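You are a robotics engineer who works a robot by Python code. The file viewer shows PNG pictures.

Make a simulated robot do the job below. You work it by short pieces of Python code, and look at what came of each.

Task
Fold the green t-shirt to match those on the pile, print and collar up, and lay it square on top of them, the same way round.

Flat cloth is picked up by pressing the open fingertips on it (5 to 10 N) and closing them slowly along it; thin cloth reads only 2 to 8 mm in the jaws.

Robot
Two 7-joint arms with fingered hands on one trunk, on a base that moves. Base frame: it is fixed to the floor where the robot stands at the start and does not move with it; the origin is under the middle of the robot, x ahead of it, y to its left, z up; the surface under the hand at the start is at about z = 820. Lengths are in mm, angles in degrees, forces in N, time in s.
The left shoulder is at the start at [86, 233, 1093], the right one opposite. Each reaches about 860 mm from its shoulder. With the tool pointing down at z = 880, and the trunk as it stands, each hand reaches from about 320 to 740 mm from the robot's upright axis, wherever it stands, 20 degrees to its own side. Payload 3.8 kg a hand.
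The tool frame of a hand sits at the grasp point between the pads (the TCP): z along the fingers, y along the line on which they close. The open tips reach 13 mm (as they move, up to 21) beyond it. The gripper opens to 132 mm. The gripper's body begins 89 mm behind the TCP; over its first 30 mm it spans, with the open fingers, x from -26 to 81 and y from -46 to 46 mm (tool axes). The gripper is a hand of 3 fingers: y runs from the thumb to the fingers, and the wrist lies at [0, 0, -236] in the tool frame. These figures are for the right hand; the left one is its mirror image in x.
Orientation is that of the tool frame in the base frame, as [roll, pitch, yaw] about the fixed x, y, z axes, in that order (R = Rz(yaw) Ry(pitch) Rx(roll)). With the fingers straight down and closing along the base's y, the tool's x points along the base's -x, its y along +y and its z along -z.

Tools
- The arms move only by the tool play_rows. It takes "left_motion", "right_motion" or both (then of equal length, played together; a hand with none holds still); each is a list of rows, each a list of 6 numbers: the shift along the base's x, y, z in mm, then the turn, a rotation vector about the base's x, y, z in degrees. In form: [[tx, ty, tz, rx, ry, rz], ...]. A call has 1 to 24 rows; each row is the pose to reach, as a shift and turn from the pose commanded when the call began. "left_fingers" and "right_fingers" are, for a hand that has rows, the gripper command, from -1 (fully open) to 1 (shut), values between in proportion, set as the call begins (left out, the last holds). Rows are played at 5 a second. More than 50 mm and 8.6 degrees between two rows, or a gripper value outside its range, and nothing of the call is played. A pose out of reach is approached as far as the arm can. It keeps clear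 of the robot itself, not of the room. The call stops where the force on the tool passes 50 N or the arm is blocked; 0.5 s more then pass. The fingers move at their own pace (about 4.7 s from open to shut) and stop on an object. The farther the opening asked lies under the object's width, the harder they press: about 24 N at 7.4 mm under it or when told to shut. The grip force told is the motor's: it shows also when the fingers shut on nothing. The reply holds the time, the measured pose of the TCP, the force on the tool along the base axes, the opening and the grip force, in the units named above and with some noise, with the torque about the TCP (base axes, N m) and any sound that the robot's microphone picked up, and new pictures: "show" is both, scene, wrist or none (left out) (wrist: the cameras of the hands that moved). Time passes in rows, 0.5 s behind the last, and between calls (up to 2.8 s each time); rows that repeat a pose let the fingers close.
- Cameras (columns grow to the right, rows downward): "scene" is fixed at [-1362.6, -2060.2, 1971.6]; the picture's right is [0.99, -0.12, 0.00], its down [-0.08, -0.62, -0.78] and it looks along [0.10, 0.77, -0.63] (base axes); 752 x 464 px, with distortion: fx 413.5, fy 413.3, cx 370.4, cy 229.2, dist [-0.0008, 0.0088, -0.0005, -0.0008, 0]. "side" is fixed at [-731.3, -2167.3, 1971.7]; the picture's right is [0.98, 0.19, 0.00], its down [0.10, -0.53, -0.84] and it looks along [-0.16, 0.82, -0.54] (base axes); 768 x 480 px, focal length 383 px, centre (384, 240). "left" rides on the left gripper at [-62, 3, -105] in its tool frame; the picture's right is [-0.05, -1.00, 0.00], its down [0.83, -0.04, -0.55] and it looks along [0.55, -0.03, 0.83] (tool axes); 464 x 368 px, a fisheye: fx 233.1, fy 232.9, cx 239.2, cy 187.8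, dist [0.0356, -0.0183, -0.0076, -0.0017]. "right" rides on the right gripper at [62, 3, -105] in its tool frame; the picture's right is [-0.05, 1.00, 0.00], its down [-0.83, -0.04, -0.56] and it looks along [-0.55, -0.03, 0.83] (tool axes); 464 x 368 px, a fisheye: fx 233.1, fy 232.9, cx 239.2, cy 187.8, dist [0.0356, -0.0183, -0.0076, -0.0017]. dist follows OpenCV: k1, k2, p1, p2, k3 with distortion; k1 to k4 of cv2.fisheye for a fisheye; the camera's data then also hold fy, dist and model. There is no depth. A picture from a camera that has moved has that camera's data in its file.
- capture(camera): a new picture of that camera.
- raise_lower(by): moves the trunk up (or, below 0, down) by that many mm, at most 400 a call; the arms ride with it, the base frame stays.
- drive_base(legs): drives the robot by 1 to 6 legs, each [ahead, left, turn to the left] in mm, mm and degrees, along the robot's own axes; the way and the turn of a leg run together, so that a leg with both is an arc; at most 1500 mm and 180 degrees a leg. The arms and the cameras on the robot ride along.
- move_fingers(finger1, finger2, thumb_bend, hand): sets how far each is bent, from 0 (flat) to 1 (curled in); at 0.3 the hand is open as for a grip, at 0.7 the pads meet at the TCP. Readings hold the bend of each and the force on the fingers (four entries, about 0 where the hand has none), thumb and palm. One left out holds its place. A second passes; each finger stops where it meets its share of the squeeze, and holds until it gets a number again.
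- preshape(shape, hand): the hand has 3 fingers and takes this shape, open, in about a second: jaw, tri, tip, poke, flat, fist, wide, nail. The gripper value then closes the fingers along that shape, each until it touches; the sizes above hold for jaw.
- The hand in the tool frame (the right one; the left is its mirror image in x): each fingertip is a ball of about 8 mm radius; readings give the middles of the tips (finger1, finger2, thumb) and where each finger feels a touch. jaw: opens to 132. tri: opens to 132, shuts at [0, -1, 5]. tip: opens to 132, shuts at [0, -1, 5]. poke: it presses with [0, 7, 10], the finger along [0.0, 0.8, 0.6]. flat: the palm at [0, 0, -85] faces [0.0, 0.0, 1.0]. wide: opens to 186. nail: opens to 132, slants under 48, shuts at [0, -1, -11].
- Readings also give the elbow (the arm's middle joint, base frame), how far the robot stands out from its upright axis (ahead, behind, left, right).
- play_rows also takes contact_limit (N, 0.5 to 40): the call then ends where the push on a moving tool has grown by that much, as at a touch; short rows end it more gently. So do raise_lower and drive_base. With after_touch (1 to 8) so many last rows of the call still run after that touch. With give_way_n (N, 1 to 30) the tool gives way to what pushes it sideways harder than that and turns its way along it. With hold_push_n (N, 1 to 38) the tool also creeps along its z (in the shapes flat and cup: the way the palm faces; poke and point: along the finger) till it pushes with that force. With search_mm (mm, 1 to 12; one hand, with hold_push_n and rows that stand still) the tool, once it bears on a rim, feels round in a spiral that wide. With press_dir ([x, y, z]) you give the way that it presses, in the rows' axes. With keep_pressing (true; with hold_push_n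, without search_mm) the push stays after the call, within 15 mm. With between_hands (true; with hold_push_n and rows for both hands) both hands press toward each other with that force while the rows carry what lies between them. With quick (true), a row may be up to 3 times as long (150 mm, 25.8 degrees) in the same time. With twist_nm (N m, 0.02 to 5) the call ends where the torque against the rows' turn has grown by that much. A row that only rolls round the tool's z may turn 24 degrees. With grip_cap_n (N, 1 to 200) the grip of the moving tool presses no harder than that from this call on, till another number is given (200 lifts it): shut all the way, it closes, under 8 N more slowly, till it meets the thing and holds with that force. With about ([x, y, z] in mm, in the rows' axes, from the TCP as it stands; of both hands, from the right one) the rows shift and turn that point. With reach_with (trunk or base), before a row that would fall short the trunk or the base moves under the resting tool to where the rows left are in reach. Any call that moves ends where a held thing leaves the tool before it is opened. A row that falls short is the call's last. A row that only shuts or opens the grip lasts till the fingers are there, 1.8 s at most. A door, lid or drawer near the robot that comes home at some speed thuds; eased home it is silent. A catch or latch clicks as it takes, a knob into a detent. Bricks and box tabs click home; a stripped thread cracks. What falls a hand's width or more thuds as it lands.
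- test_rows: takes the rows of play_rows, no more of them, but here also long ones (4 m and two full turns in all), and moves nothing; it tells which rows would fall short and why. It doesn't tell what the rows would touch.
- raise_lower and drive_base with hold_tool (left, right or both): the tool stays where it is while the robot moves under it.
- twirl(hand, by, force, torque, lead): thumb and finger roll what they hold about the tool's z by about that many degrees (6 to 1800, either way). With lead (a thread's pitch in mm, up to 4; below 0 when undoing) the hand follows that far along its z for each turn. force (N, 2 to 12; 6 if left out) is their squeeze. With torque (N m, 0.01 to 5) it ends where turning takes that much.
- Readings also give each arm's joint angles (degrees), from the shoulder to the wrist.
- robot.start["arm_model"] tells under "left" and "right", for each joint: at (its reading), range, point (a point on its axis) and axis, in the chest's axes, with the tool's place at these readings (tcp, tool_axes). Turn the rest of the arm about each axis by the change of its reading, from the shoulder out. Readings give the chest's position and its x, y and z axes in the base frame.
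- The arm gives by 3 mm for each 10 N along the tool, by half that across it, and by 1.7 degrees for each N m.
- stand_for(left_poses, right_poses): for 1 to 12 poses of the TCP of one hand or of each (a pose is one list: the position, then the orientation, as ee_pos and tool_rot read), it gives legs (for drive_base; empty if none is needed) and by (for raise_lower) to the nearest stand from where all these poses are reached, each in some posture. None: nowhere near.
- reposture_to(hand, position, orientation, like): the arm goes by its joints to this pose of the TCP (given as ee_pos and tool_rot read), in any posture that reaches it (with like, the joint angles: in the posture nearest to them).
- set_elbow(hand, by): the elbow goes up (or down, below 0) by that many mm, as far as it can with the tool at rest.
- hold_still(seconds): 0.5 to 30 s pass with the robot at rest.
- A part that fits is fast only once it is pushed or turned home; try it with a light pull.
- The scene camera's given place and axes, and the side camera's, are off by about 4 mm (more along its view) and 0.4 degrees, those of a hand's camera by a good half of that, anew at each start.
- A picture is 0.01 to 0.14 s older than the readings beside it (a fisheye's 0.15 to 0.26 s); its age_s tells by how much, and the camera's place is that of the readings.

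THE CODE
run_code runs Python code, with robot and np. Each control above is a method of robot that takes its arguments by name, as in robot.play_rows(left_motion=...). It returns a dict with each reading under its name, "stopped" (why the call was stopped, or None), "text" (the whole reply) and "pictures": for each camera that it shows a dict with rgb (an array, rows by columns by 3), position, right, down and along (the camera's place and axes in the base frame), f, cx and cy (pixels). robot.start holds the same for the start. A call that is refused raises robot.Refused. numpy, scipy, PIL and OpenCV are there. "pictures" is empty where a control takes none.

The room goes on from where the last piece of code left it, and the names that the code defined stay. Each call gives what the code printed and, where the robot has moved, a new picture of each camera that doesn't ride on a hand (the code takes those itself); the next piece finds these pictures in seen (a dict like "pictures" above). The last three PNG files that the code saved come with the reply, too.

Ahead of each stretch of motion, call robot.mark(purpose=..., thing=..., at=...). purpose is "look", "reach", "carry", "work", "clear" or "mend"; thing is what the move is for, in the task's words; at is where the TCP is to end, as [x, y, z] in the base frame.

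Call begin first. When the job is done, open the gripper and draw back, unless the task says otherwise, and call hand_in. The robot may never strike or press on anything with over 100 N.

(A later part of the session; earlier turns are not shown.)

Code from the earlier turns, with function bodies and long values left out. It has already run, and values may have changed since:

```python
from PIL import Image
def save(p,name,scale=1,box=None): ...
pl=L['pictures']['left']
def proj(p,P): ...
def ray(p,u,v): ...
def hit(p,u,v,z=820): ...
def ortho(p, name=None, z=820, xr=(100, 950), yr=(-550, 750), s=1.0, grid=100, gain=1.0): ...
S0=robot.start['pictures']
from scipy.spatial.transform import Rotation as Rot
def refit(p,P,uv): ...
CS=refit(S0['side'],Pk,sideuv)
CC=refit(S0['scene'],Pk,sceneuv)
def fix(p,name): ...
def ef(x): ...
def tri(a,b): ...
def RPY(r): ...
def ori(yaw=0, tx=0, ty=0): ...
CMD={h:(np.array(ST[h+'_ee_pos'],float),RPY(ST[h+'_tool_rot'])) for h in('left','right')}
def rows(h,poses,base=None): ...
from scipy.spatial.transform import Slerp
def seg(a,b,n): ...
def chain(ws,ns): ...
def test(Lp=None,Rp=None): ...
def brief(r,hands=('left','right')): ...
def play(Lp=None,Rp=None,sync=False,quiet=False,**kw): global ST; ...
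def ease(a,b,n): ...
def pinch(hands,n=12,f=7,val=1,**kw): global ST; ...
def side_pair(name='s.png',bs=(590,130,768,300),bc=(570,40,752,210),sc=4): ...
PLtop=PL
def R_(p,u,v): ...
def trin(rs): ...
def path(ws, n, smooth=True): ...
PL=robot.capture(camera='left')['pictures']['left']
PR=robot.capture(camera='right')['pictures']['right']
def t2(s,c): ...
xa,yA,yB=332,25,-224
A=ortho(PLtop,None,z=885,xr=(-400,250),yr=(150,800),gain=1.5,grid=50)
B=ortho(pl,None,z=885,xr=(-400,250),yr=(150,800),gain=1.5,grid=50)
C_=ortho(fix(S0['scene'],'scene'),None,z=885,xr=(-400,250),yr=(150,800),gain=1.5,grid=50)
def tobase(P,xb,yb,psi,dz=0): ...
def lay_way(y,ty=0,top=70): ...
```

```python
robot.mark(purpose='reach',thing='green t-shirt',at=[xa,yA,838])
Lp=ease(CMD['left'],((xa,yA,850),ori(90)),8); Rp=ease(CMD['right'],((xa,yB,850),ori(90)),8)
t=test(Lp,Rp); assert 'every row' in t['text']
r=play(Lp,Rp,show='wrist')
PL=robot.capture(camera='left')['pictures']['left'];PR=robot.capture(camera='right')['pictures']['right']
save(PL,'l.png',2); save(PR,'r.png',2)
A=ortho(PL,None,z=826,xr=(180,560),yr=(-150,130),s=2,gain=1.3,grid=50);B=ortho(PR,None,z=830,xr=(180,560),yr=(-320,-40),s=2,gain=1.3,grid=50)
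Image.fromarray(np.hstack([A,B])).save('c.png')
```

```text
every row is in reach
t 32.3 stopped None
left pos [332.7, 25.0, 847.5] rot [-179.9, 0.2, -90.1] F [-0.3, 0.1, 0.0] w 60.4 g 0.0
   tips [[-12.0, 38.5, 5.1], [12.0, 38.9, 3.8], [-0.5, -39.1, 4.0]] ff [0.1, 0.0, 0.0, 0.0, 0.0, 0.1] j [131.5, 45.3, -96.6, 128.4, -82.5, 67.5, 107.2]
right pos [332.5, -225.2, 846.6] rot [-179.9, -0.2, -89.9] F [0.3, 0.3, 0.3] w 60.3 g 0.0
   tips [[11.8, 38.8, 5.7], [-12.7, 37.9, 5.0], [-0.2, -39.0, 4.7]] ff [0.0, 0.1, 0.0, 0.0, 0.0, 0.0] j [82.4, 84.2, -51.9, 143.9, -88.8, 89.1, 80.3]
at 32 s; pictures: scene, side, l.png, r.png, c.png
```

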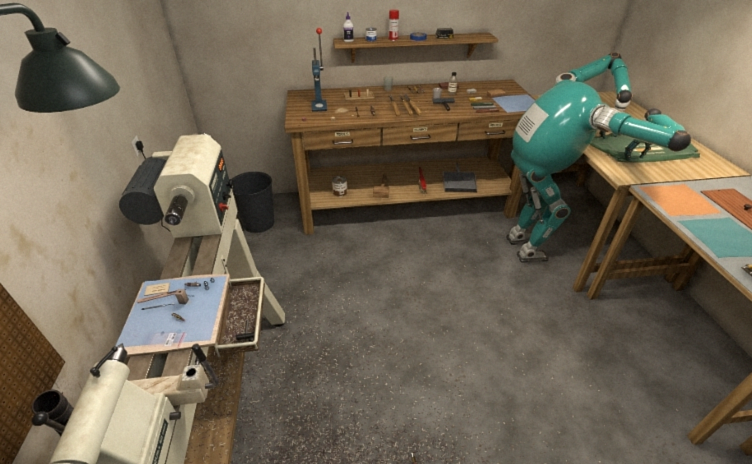

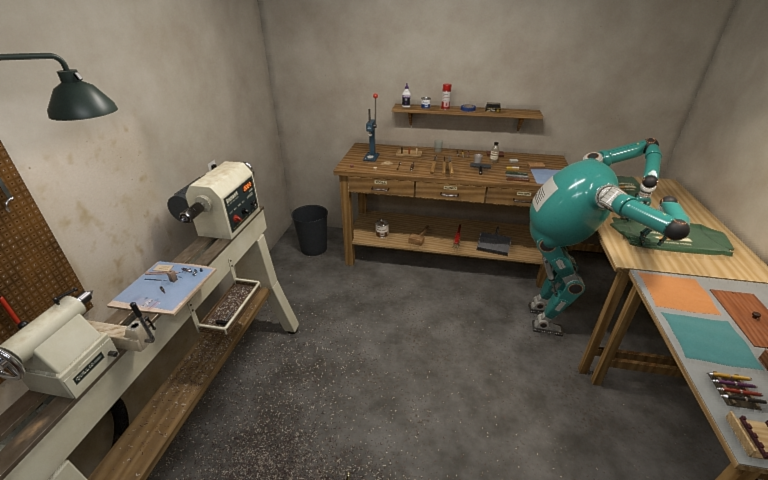

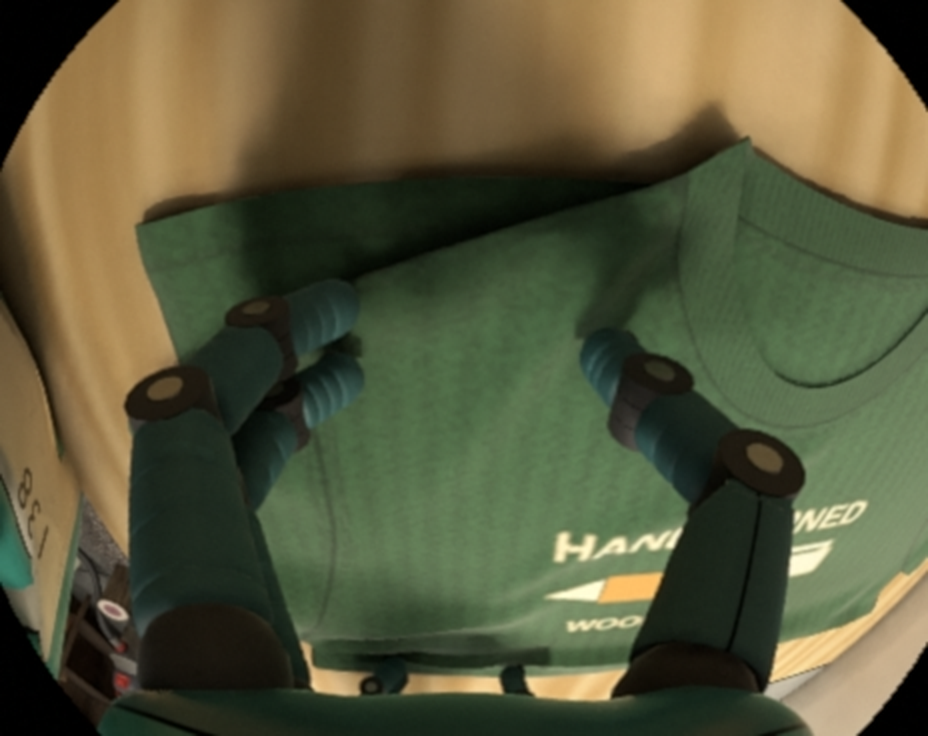

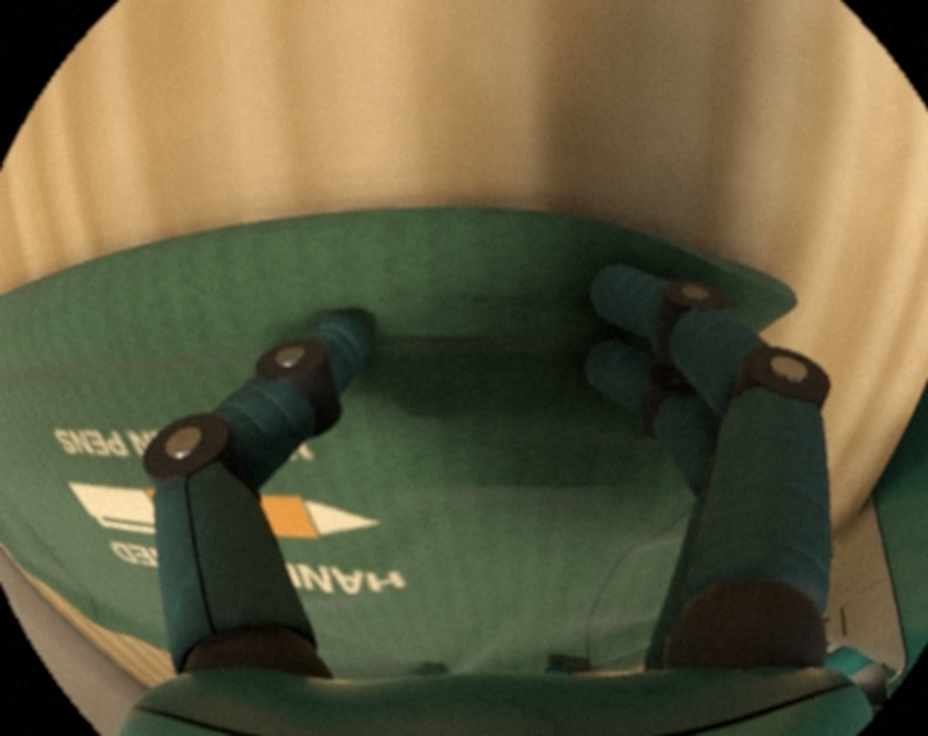

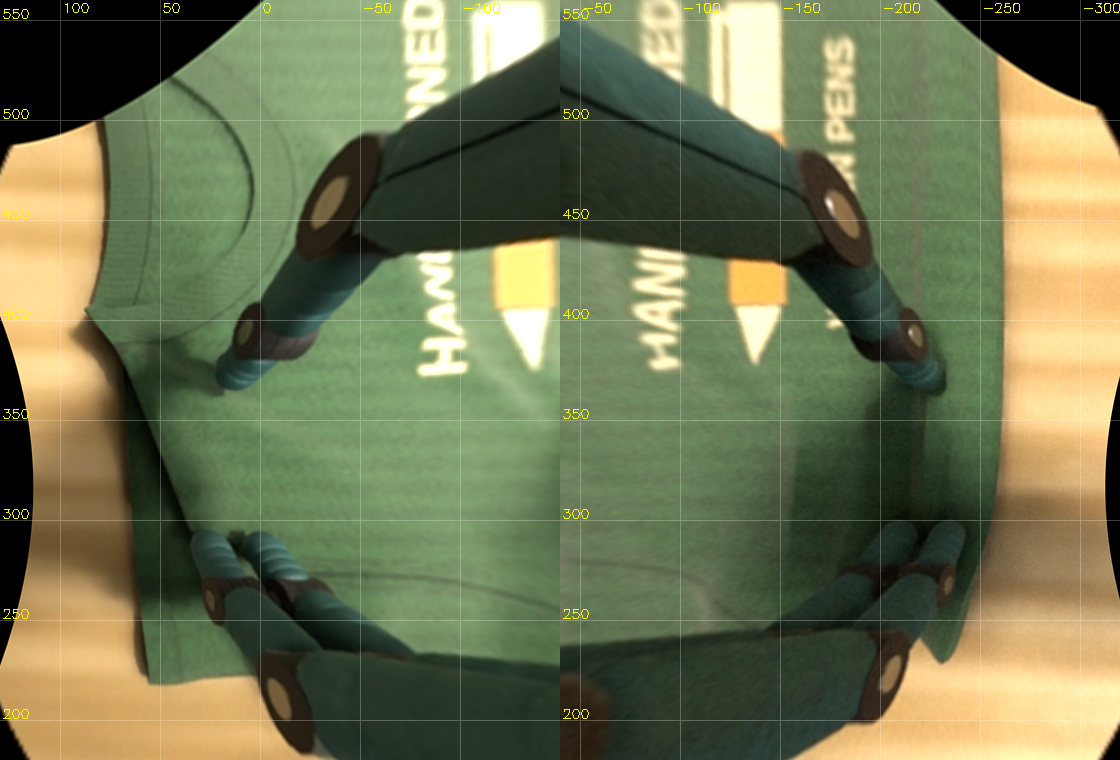

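```python
Lp=seg(CMD['left'],((xa,yA-1,840),ori(90)),2); Rp=seg(CMD['right'],((xa,yB,840),ori(90)),2)
Lp+=[Lp[-1]]*4; Rp+=[Rp[-1]]*4
r=play(Lp,Rp,hold_push_n=8)
assert r['stopped'] is None and r['left_ft_force'][2]>4 and r['right_ft_force'][2]>4
r=pinch(['left','right'],f=8)
PL=robot.capture(camera='left')['pictures']['left'];PR=robot.capture(camera='right')['pictures']['right']
save(PL,'l.png',2); save(PR,'r.png',2)
```

```text
t 33.9 stopped None
left pos [332.1, 23.6, 835.9] rot [179.9, 0.1, -90.2] F [-0.1, 2.0, 7.1] w 60.1 g 0.1
   tips [[-12.0, 38.5, 5.1], [12.0, 38.9, 3.8], [-0.5, -39.1, 4.0]] ff [0.0, 0.1, 0.0, 0.0, 0.1, 0.0] j [130.1, 44.5, -97.3, 128.1, -84.3, 66.8, 107.7]
right pos [332.8, -224.4, 837.8] rot [179.8, -0.2, -89.8] F [-0.4, -1.2, 6.9] w 60.4 g 0.1
   tips [[11.8, 38.3, 4.1], [-12.7, 37.9, 5.0], [0.3, -38.8, 4.1]] ff [0.0, 0.1, 0.0, 0.0, 0.1, 0.1] j [81.3, 83.5, -52.7, 143.5, -90.4, 88.8, 80.1]
t 39.9 stopped None
left pos [331.7, 23.1, 835.9] rot [-179.8, 0.1, -90.2] F [-2.2, -0.3, 7.9] w 3.4 g 24.1
   tips [[-12.3, 4.5, 6.5], [12.3, 7.1, 4.5], [-0.6, -14.3, 3.8]] ff [0.1, 0.0, 0.0, 0.1, 0.0, 0.0] j [130.2, 44.4, -97.3, 128.2, -84.6, 66.9, 108.1]
right pos [332.6, -224.0, 837.9] rot [-179.7, -0.1, -89.8] F [0.0, 1.3, 7.8] w 6.6 g 24.3
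   tips [[12.6, 11.6, 5.4], [-11.8, 10.4, 5.5], [-0.2, -10.9, 2.5]] ff [0.0, 0.0, 0.0, 0.0, 0.0, 0.1] j [81.1, 83.6, -52.5, 143.8, -90.7, 88.5, 80.3]
at 40 s; pictures: scene, side, l.png, r.png
```

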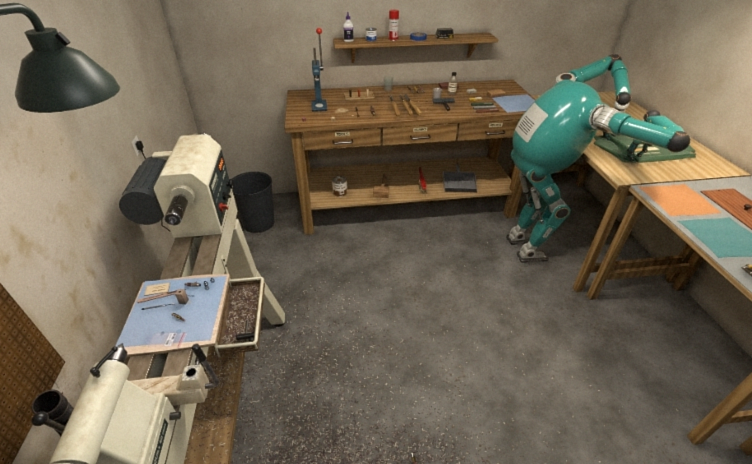

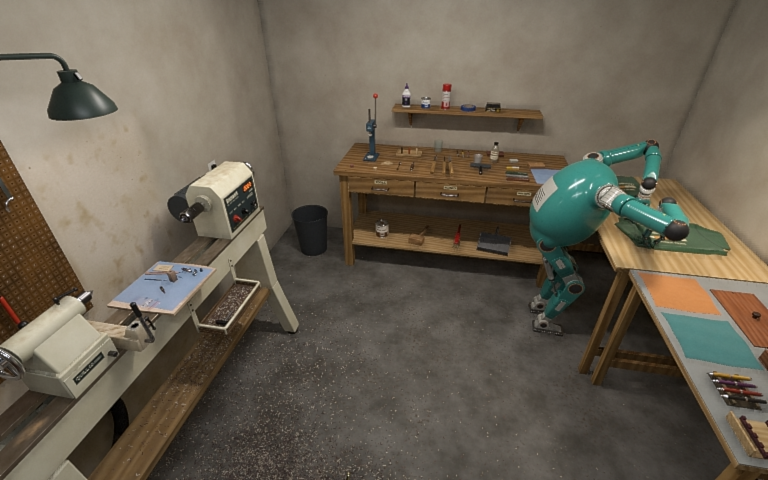

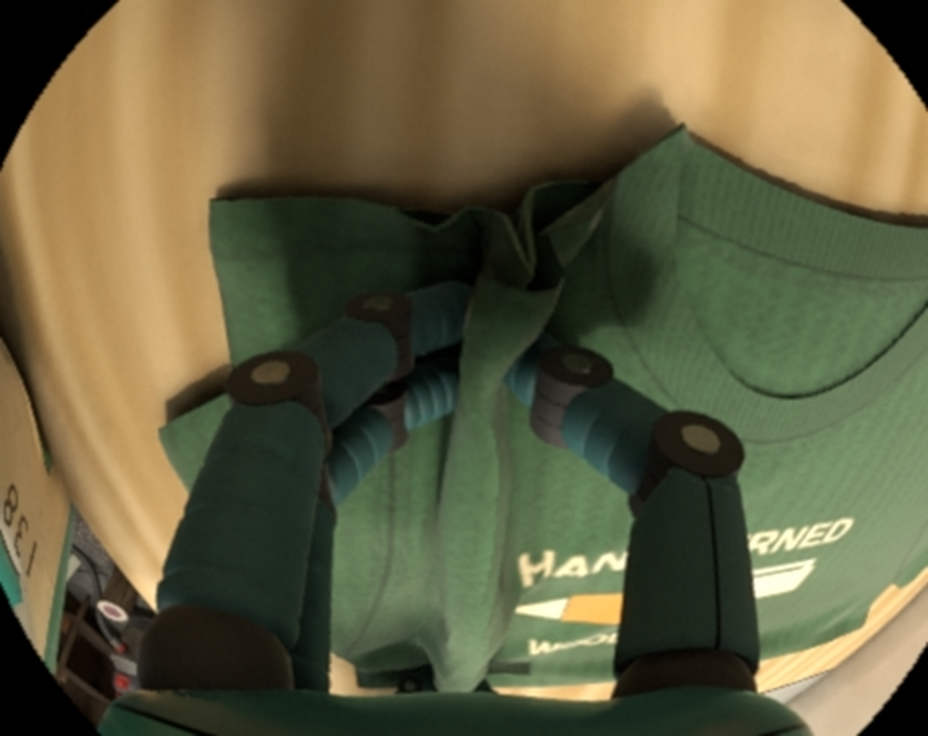

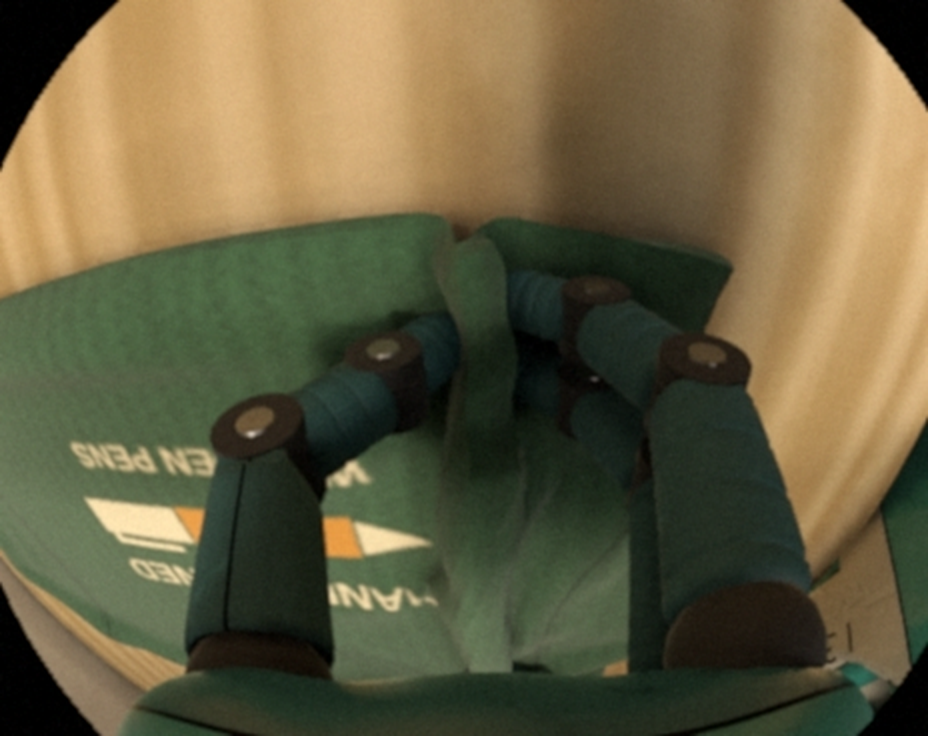

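```python
robot.mark(purpose='work',thing='green t-shirt',at=[470,124,1390])
yL,yR=23.5,-224.5
Lw=[CMD['left'],((336,yL,870),ori(90)),((395,yL+20,990),ori(90,10))]
Rw=[CMD['right'],((336,yR,871),ori(90)),((395,yR+20,990),ori(90,10))]
Lp=path(Lw,9); Rp=path(Rw,9)
t=test(Lp,Rp); assert 'every row' in t['text']
r=play(Lp,Rp)
PL=robot.capture(camera='left')['pictures']['left'];PR=robot.capture(camera='right')['pictures']['right']
save(PL,'l.png',2); save(PR,'r.png',2); side_pair();
```

```text
every row is in reach
t 42.4 stopped None
left pos [395.1, 44.2, 986.9] rot [-170.1, -0.2, -89.8] F [-0.5, 0.0, -0.5] w 3.4 g 24.4
   tips [[-12.3, 4.5, 6.5], [12.3, 7.1, 4.5], [-0.6, -14.3, 3.8]] ff [0.0, 0.1, 0.1, 0.0, 0.0, 0.0] j [143.6, 56.4, -87.9, 122.4, -71.3, 79.6, 94.4]
right pos [394.4, -204.9, 987.0] rot [-170.1, 0.0, -89.8] F [0.1, 0.2, -0.7] w 6.5 g 24.1
   tips [[12.9, 9.0, 4.7], [-11.8, 10.4, 5.5], [-0.2, -10.9, 2.5]] ff [0.0, 0.1, 0.0, 0.0, 0.0, 0.0] j [101.6, 79.6, -42.3, 133.0, -76.2, 102.9, 79.5]
at 43 s; pictures: scene, side, l.png, r.png, s.png
```

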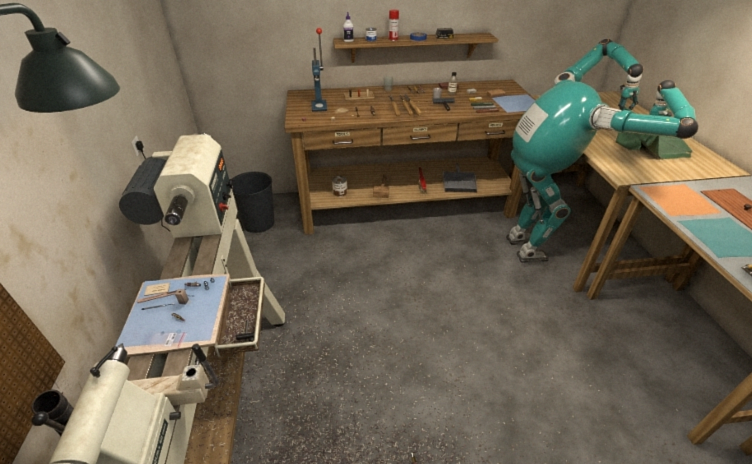

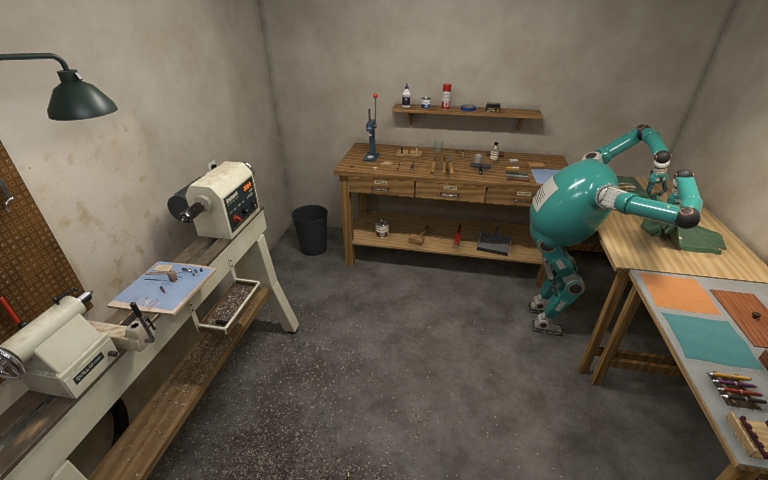

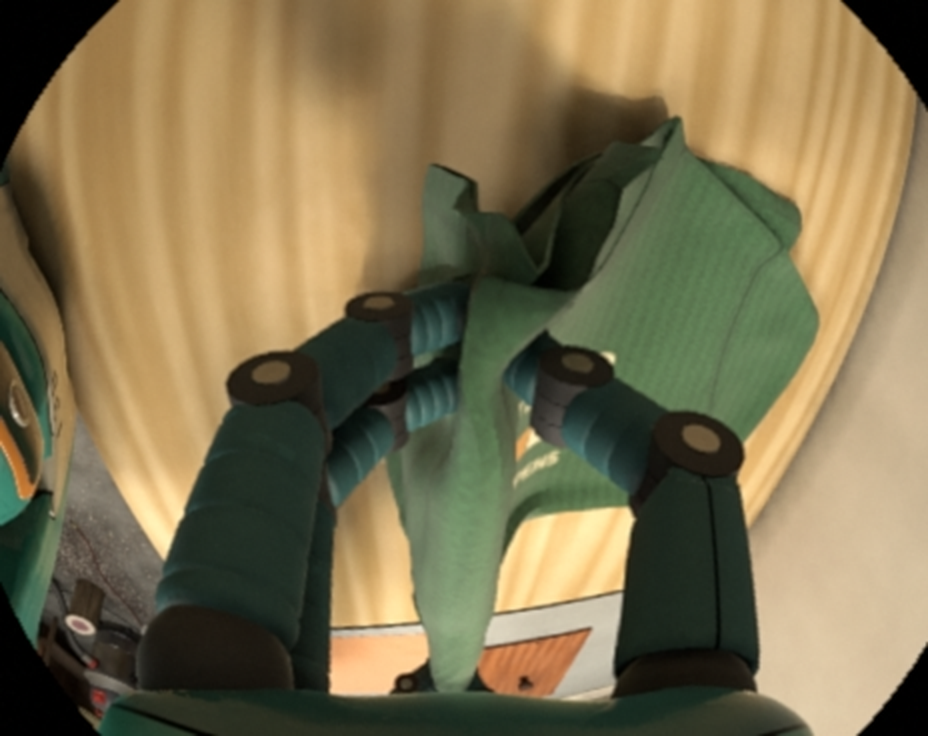

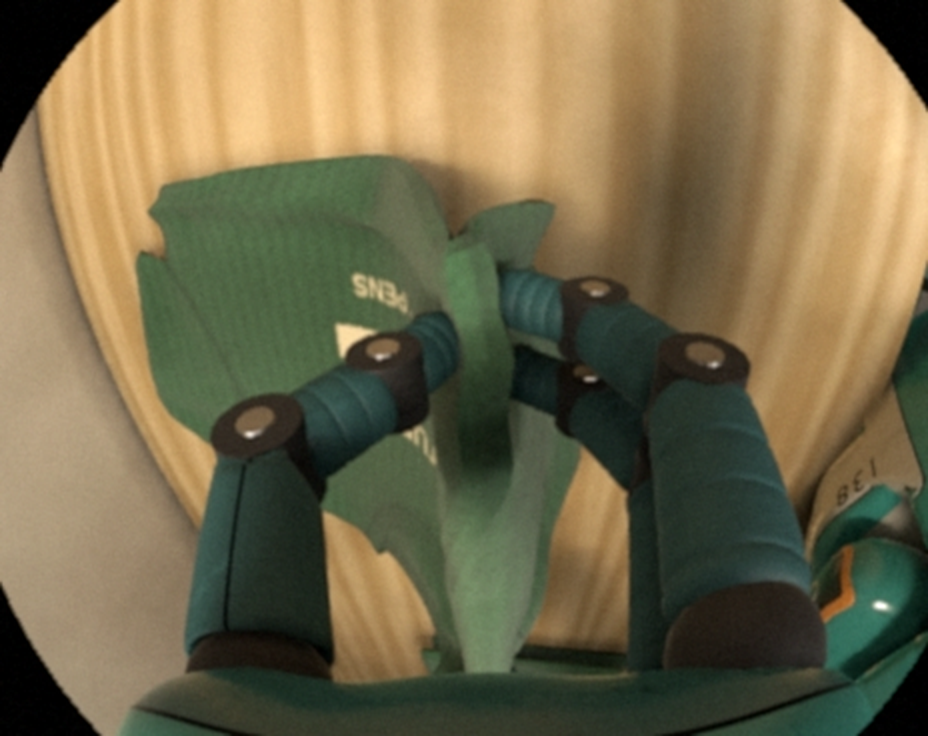

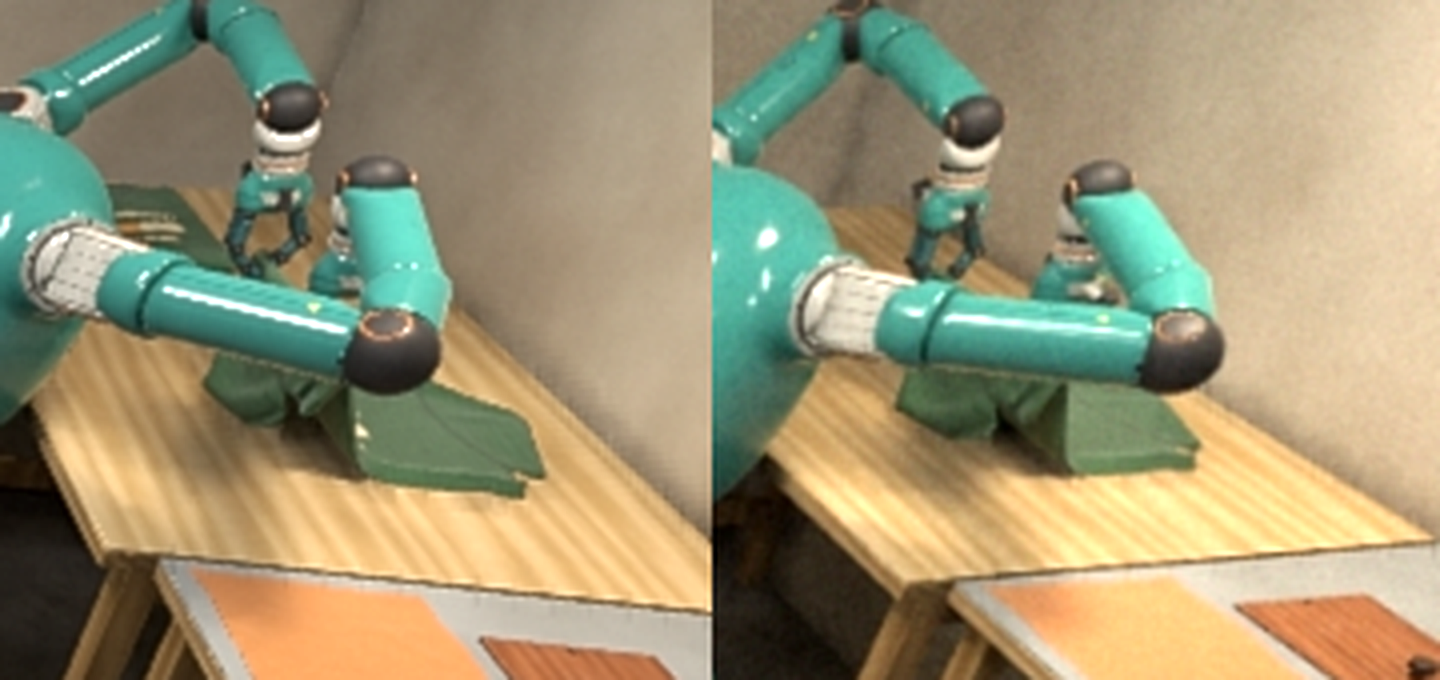

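```python
def lay_way(y,ty=20,top=70,xt=310,t1=60,t2=55,tend=30):
    W=[(xt,1385,top,1),(430,1218,t1,1),(535,1118,t2,1),(495,1070,t2-5,.8),(380,945,tend+8,.3),(300,875,tend+2,0),(268,868,tend,0)]
    return [((x,y,z),ori(90,t,ty*k)) for x,z,t,k in W]
import io,contextlib
def ok(Lp,Rp):
    r=robot.test_rows(left_motion=rows('left',Lp),right_motion=rows('right',Rp))
    return 'OK' if 'every row' in r['text'] else ' | '.join(l[:95] for l in r['text'].split('\n') if 'short' in l)
for (xb,yb,psi) in [(-45,84,15),(-45,84,22),(-60,84,22)]:
  for tyR,top in ((10,70),(20,60),(20,70),(30,60)):
    Lw=tobase(lay_way(617,0,top),xb,yb,psi); Rw=tobase(lay_way(369,tyR,top),xb,yb,psi)
    n=[3,2,1,3,2,1]
    print(xb,yb,psi,tyR,top,Lw[0][0].round(),Rw[0][0].round(),ok(seg(CMD['left'],Lw[0],10)+chain(Lw,n),seg(CMD['right'],Rw[0],10)+chain(Rw,n)))
```

```text
-45 84 15 10 70 [ 481.  423. 1385.] [ 417.  183. 1385.] OK
-45 84 15 20 60 [ 481.  423. 1385.] [ 417.  183. 1385.] OK
-45 84 15 20 70 [ 481.  423. 1385.] [ 417.  183. 1385.] OK
-45 84 15 30 60 [ 481.  423. 1385.] [ 417.  183. 1385.] OK
-45 84 22 10 70 [ 529.  361. 1385.] [ 436.  131. 1385.] right hand would fall short: row 10 (row 10: joint 1, 6 at its end (1 is at the shoulder); shor
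-45 84 22 20 60 [ 529.  361. 1385.] [ 436.  131. 1385.] OK
-45 84 22 20 70 [ 529.  361. 1385.] [ 436.  131. 1385.] OK
-45 84 22 30 60 [ 529.  361. 1385.] [ 436.  131. 1385.] OK
-60 84 22 10 70 [ 543.  356. 1385.] [ 450.  126. 1385.] OK
-60 84 22 20 60 [ 543.  356. 1385.] [ 450.  126. 1385.] OK
-60 84 22 20 70 [ 543.  356. 1385.] [ 450.  126. 1385.] OK
-60 84 22 30 60 [ 543.  356. 1385.] [ 450.  126. 1385.] OK
at 43 s; pictures: scene, side
```

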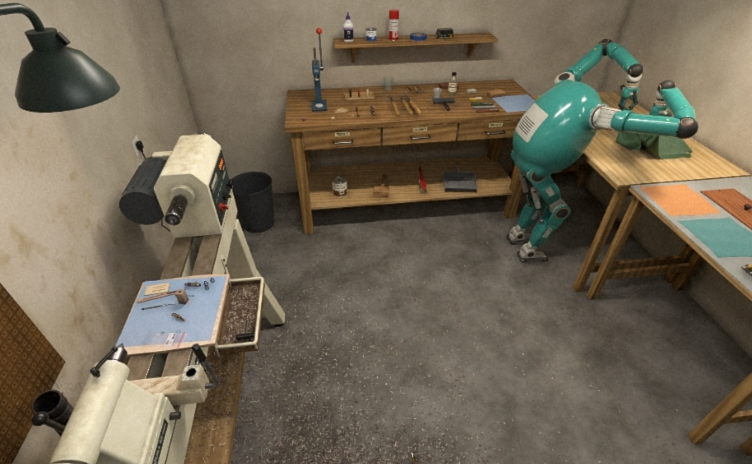

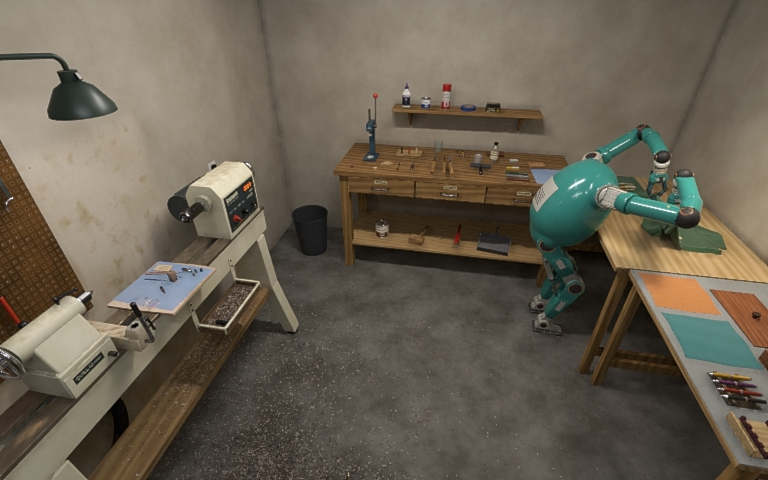

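```python
BT=(-50,84,16)
Lt=tobase([((315,617,1388),ori(90,65,0))],*BT)[0]; Rt=tobase([((315,368,1388),ori(90,65,12))],*BT)[0]
def both_path(Lw,Rw,n,smooth=True):
    PL_=np.array([w[0] for w in Lw],float); PR_=np.array([w[0] for w in Rw],float)
    s=np.r_[0,np.cumsum(np.linalg.norm(np.diff((PL_+PR_)/2,axis=0),axis=1))]; s/=s[-1]
    ts=np.linspace(0,1,n+1)[1:]
    if smooth: ts=np.clip(0.5*ts+0.5*(3*ts**2-2*ts**3),0,1)
    out=[]
    for P,W in((PL_,Lw),(PR_,Rw)):
        sl=Slerp(s,Rot.concatenate([w[1] for w in W])); out.append([(np.array([np.interp(t,s,P[:,k]) for k in range(3)]),sl(t)) for t in ts])
    return out
Rz=lambda a:Rot.from_euler('z',a,degrees=True)
def mid(c,a,tilt,ty):
    c=np.array(c,float); d=Rz(a).apply([0,124.5,0]); return (c+d,Rz(a)*ori(90,tilt)),(c-d,Rz(a)*ori(90,tilt,ty))
m1=mid((460,-20,1220),-2,40,2); m2=mid((470,60,1345),-7,58,6); m3=mid((465,150,1385),-11,63,9)
Lp,Rp=both_path([CMD['left'],m1[0],m2[0],m3[0],Lt],[CMD['right'],m1[1],m2[1],m3[1],Rt],24)
t=test(Lp,Rp); assert 'every row' in t['text']
robot.mark(purpose='carry',thing='green t-shirt',at=[315,617,1388])
r=play(Lp,Rp)
PL=robot.capture(camera='left')['pictures']['left'];PR=robot.capture(camera='right')['pictures']['right']
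save(PL,'l.png',2); save(PR,'r.png',2); side_pair(bs=(590,70,768,240),bc=(570,0,752,170));
```

```text
every row is in reach
t 48.7 stopped None
left pos [498.4, 412.6, 1384.9] rot [-115.2, -0.5, -105.9] F [-1.2, 0.9, 1.1] w 3.3 g 24.0
   tips [[-11.7, 4.3, 5.0], [12.0, 5.1, 4.9], [-0.1, -14.9, 4.8]] ff [0.0, 0.1, 0.0, 0.0, 0.1, 0.0] j [144.3, 101.9, -53.7, 83.7, -79.1, 86.6, 8.3]
right pos [429.5, 172.0, 1384.7] rot [-114.5, 9.5, -100.0] F [0.4, 0.6, -0.2] w 6.5 g 24.1
   tips [[12.2, 9.3, 3.8], [-11.7, 8.7, 4.8], [-0.4, -11.7, 4.0]] ff [0.1, 0.1, 0.1, 0.1, 0.0, 0.0] j [169.7, 8.0, -57.0, 51.8, -124.9, 113.5, 81.1]
at 50 s; pictures: scene, side, l.png, r.png, s.png
```

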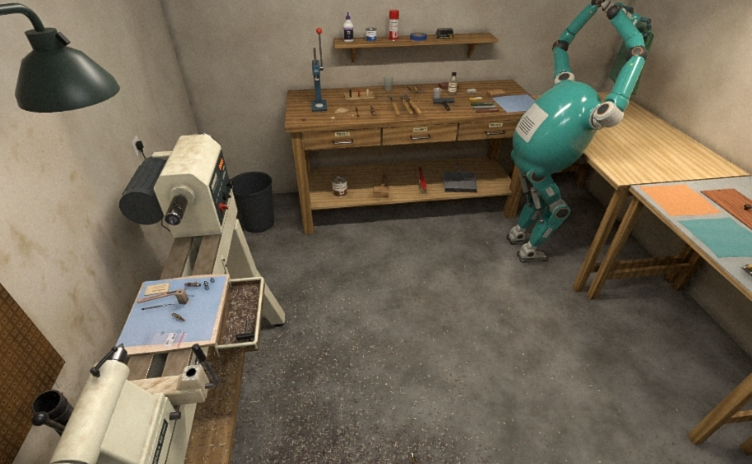

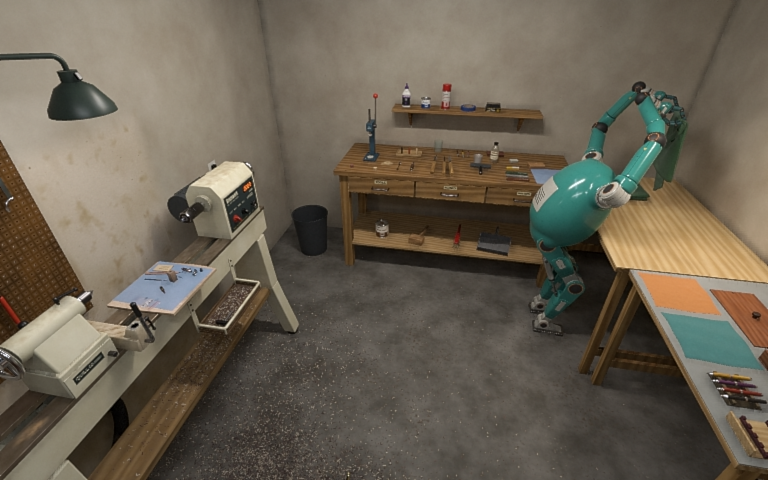

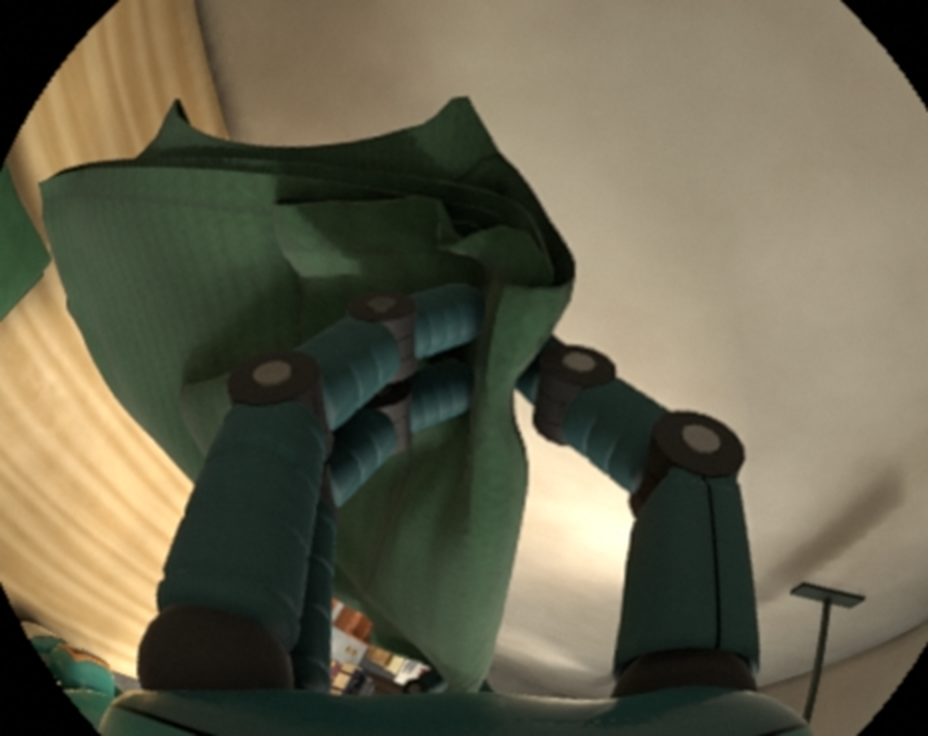

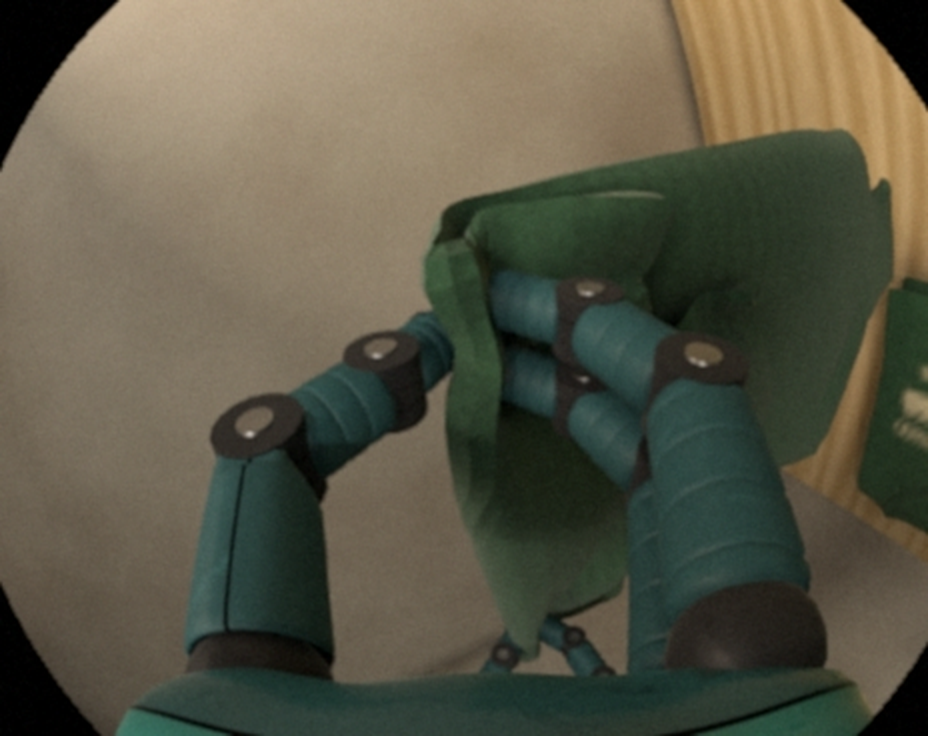

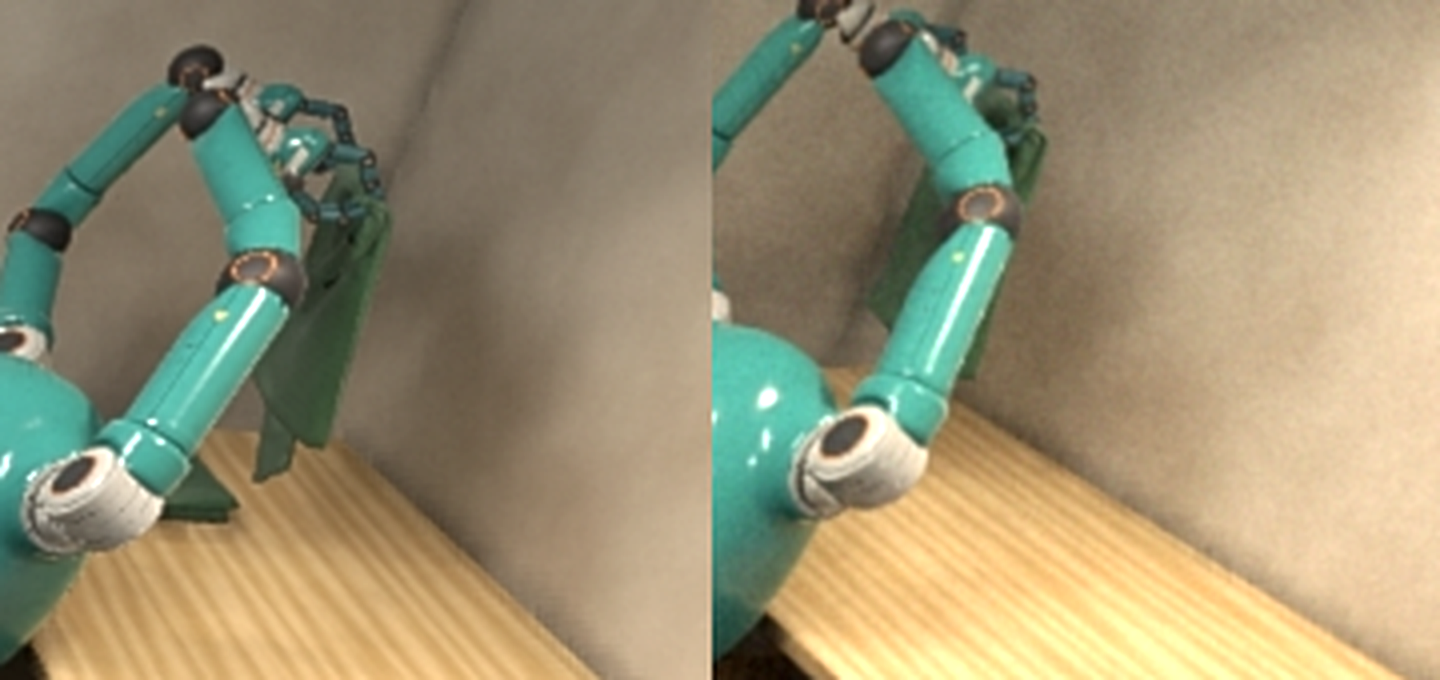

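```python
PLg,PRg=PL,PR
print('sleeve tip',trin([R_(PR,812/2,457/2),R_(CS,258/4+590-.5,482/4+70-.5)]))
print('fold corner',trin([R_(PR,848/2,132/2),R_(CS,325/4+590-.5,446/4+70-.5)]))
print('hem corner',trin([R_(PL,42/2,183/2),R_(CS,250/4+590-.5,350/4+70-.5)]))
robot.mark(purpose='carry',thing='green t-shirt',at=[315,617,1388])
r=robot.drive_base(legs=[[-44,87,16]]); ST=r
brief(r); print(r['robot x, y, heading'],r['chest position'],r['stands out'])
for h in('left','right'): CMD[h]=(np.array(r[h+'_ee_pos'],float),RPY(r[h+'_tool_rot']))
PL=robot.capture(camera='left')['pictures']['left'];PR=robot.capture(camera='right')['pictures']['right']
save(PL,'l.png',2); save(PR,'r.png',2); side_pair(bs=(560,60,738,230),bc=(540,0,722,170));
```

```text
sleeve tip (array([707.2, 775.5, 720.3]), [31.2, 31.2])
fold corner (array([ 492.4,  150.8, 1045.6]), [3.9, 3.8])
hem corner (array([ 496.5,  456.2, 1077.6]), [2.8, 2.8])
t 51.6 stopped None
left pos [313.8, 612.0, 1384.8] rot [-115.2, -0.4, -90.2] F [-1.0, 0.6, 1.2] w 3.3 g 23.8
   tips [[-11.7, 4.3, 5.0], [12.0, 5.1, 4.9], [-0.1, -14.9, 4.8]] ff [0.0, 0.0, 0.0, 0.0, 0.0, 0.0] j [144.3, 101.9, -53.7, 83.7, -79.2, 86.6, 8.3]
right pos [311.9, 361.3, 1385.2] rot [-114.5, 9.5, -84.4] F [0.1, 0.3, -0.6] w 6.5 g 24.2
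   tips [[12.2, 9.3, 3.8], [-11.7, 8.7, 4.8], [-0.4, -11.7, 4.0]] ff [0.0, 0.0, 0.1, 0.1, 0.0, 0.0] j [169.7, 8.1, -57.0, 51.9, -124.8, 113.5, 81.1]
[-55.3, 82.0, 15.7] [-17.0, 91.7, 1079.9] [520.0, 280.0, 580.0, 310.0]
at 53 s; pictures: scene, side, l.png, r.png, s.png
```

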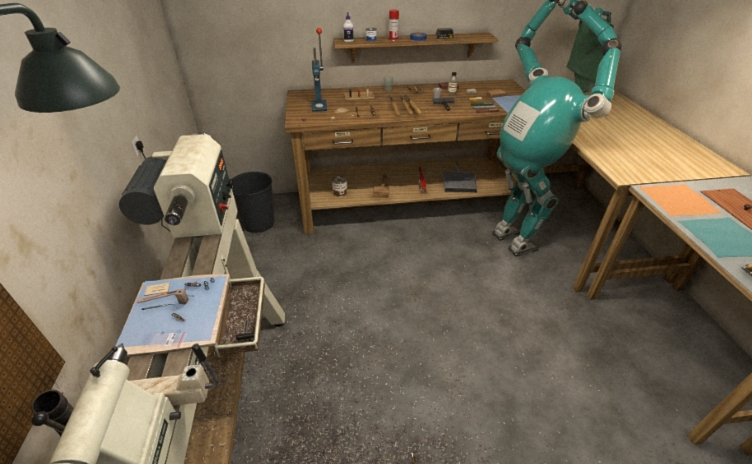

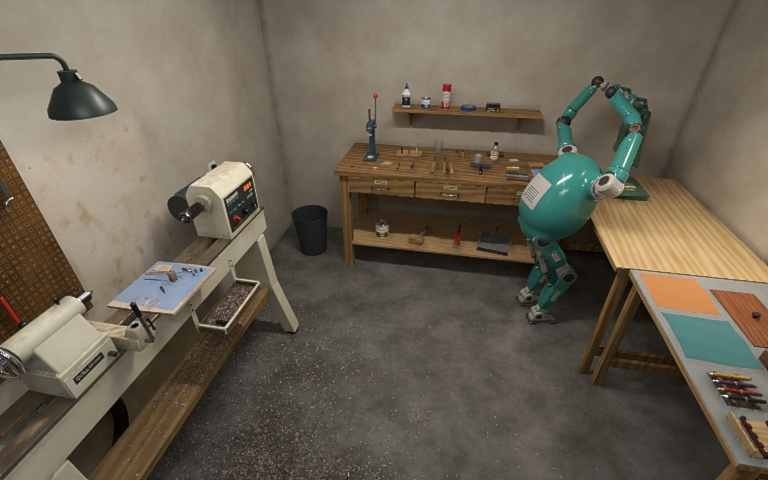

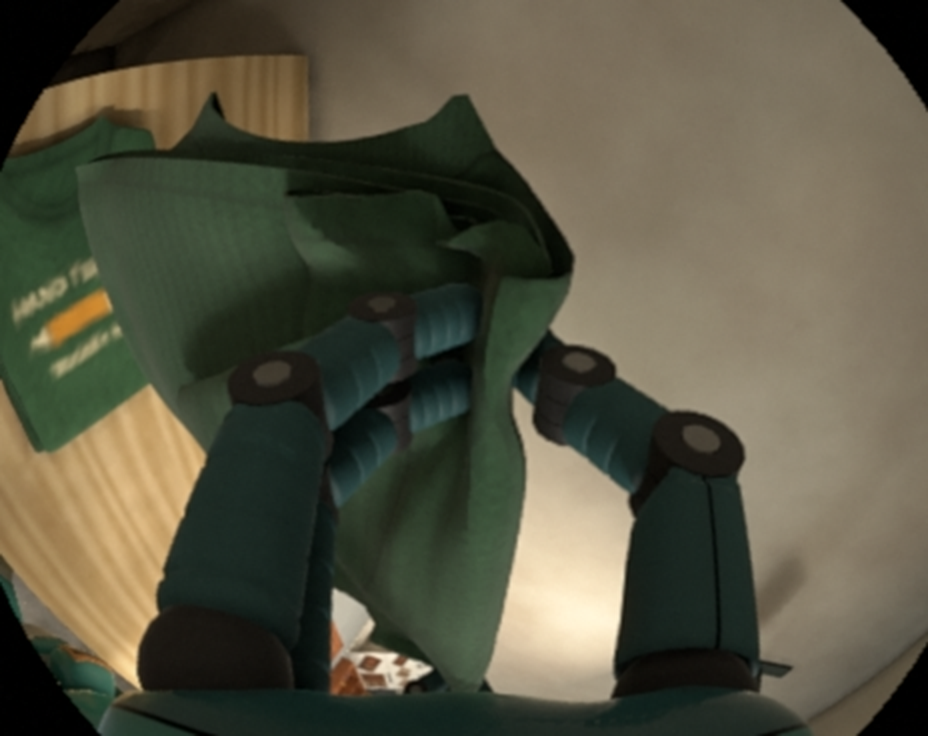

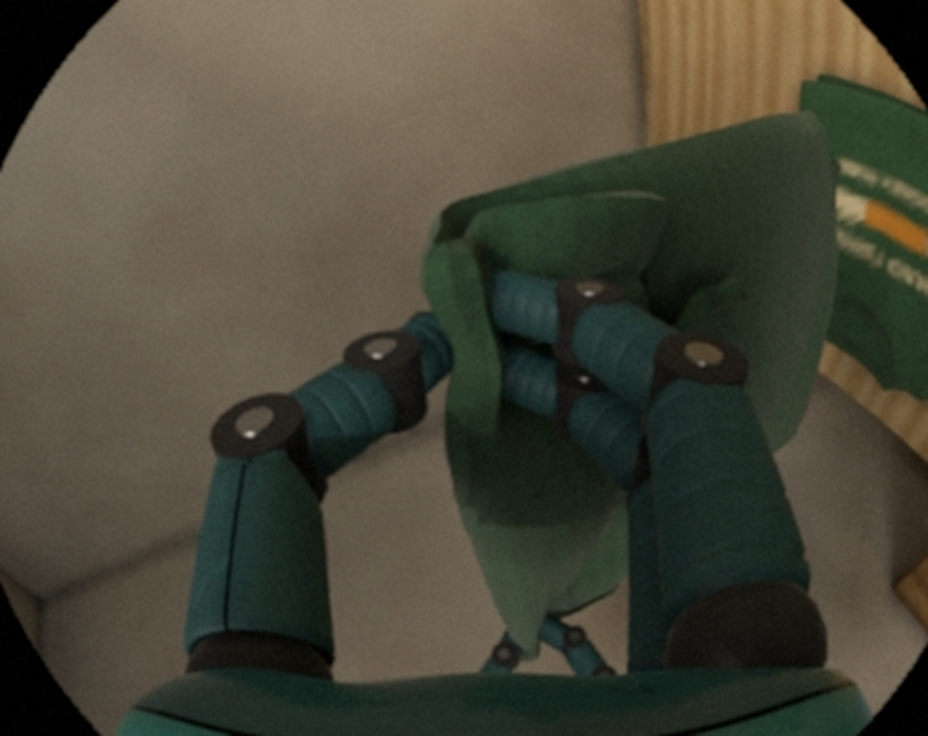

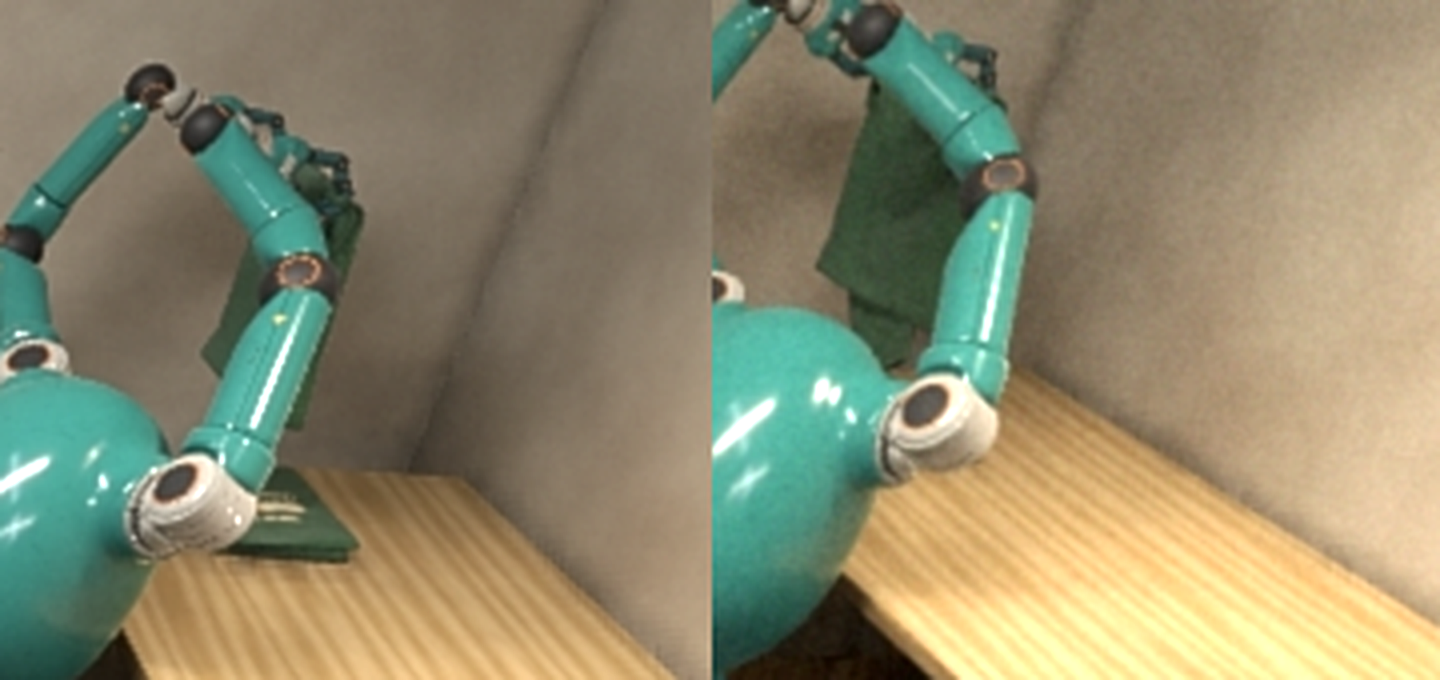

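```python
r=robot.hold_still(seconds=2.5)
PL=robot.capture(camera='left')['pictures']['left'];PR=robot.capture(camera='right')['pictures']['right']
save(PL,'l.png',2); save(PR,'r.png',2); a,b=side_pair(bs=(580,80,680,210),bc=(550,0,650,130),sc=7)
```

```text
at 58 s; pictures: scene, side, l.png, r.png, s.png
```

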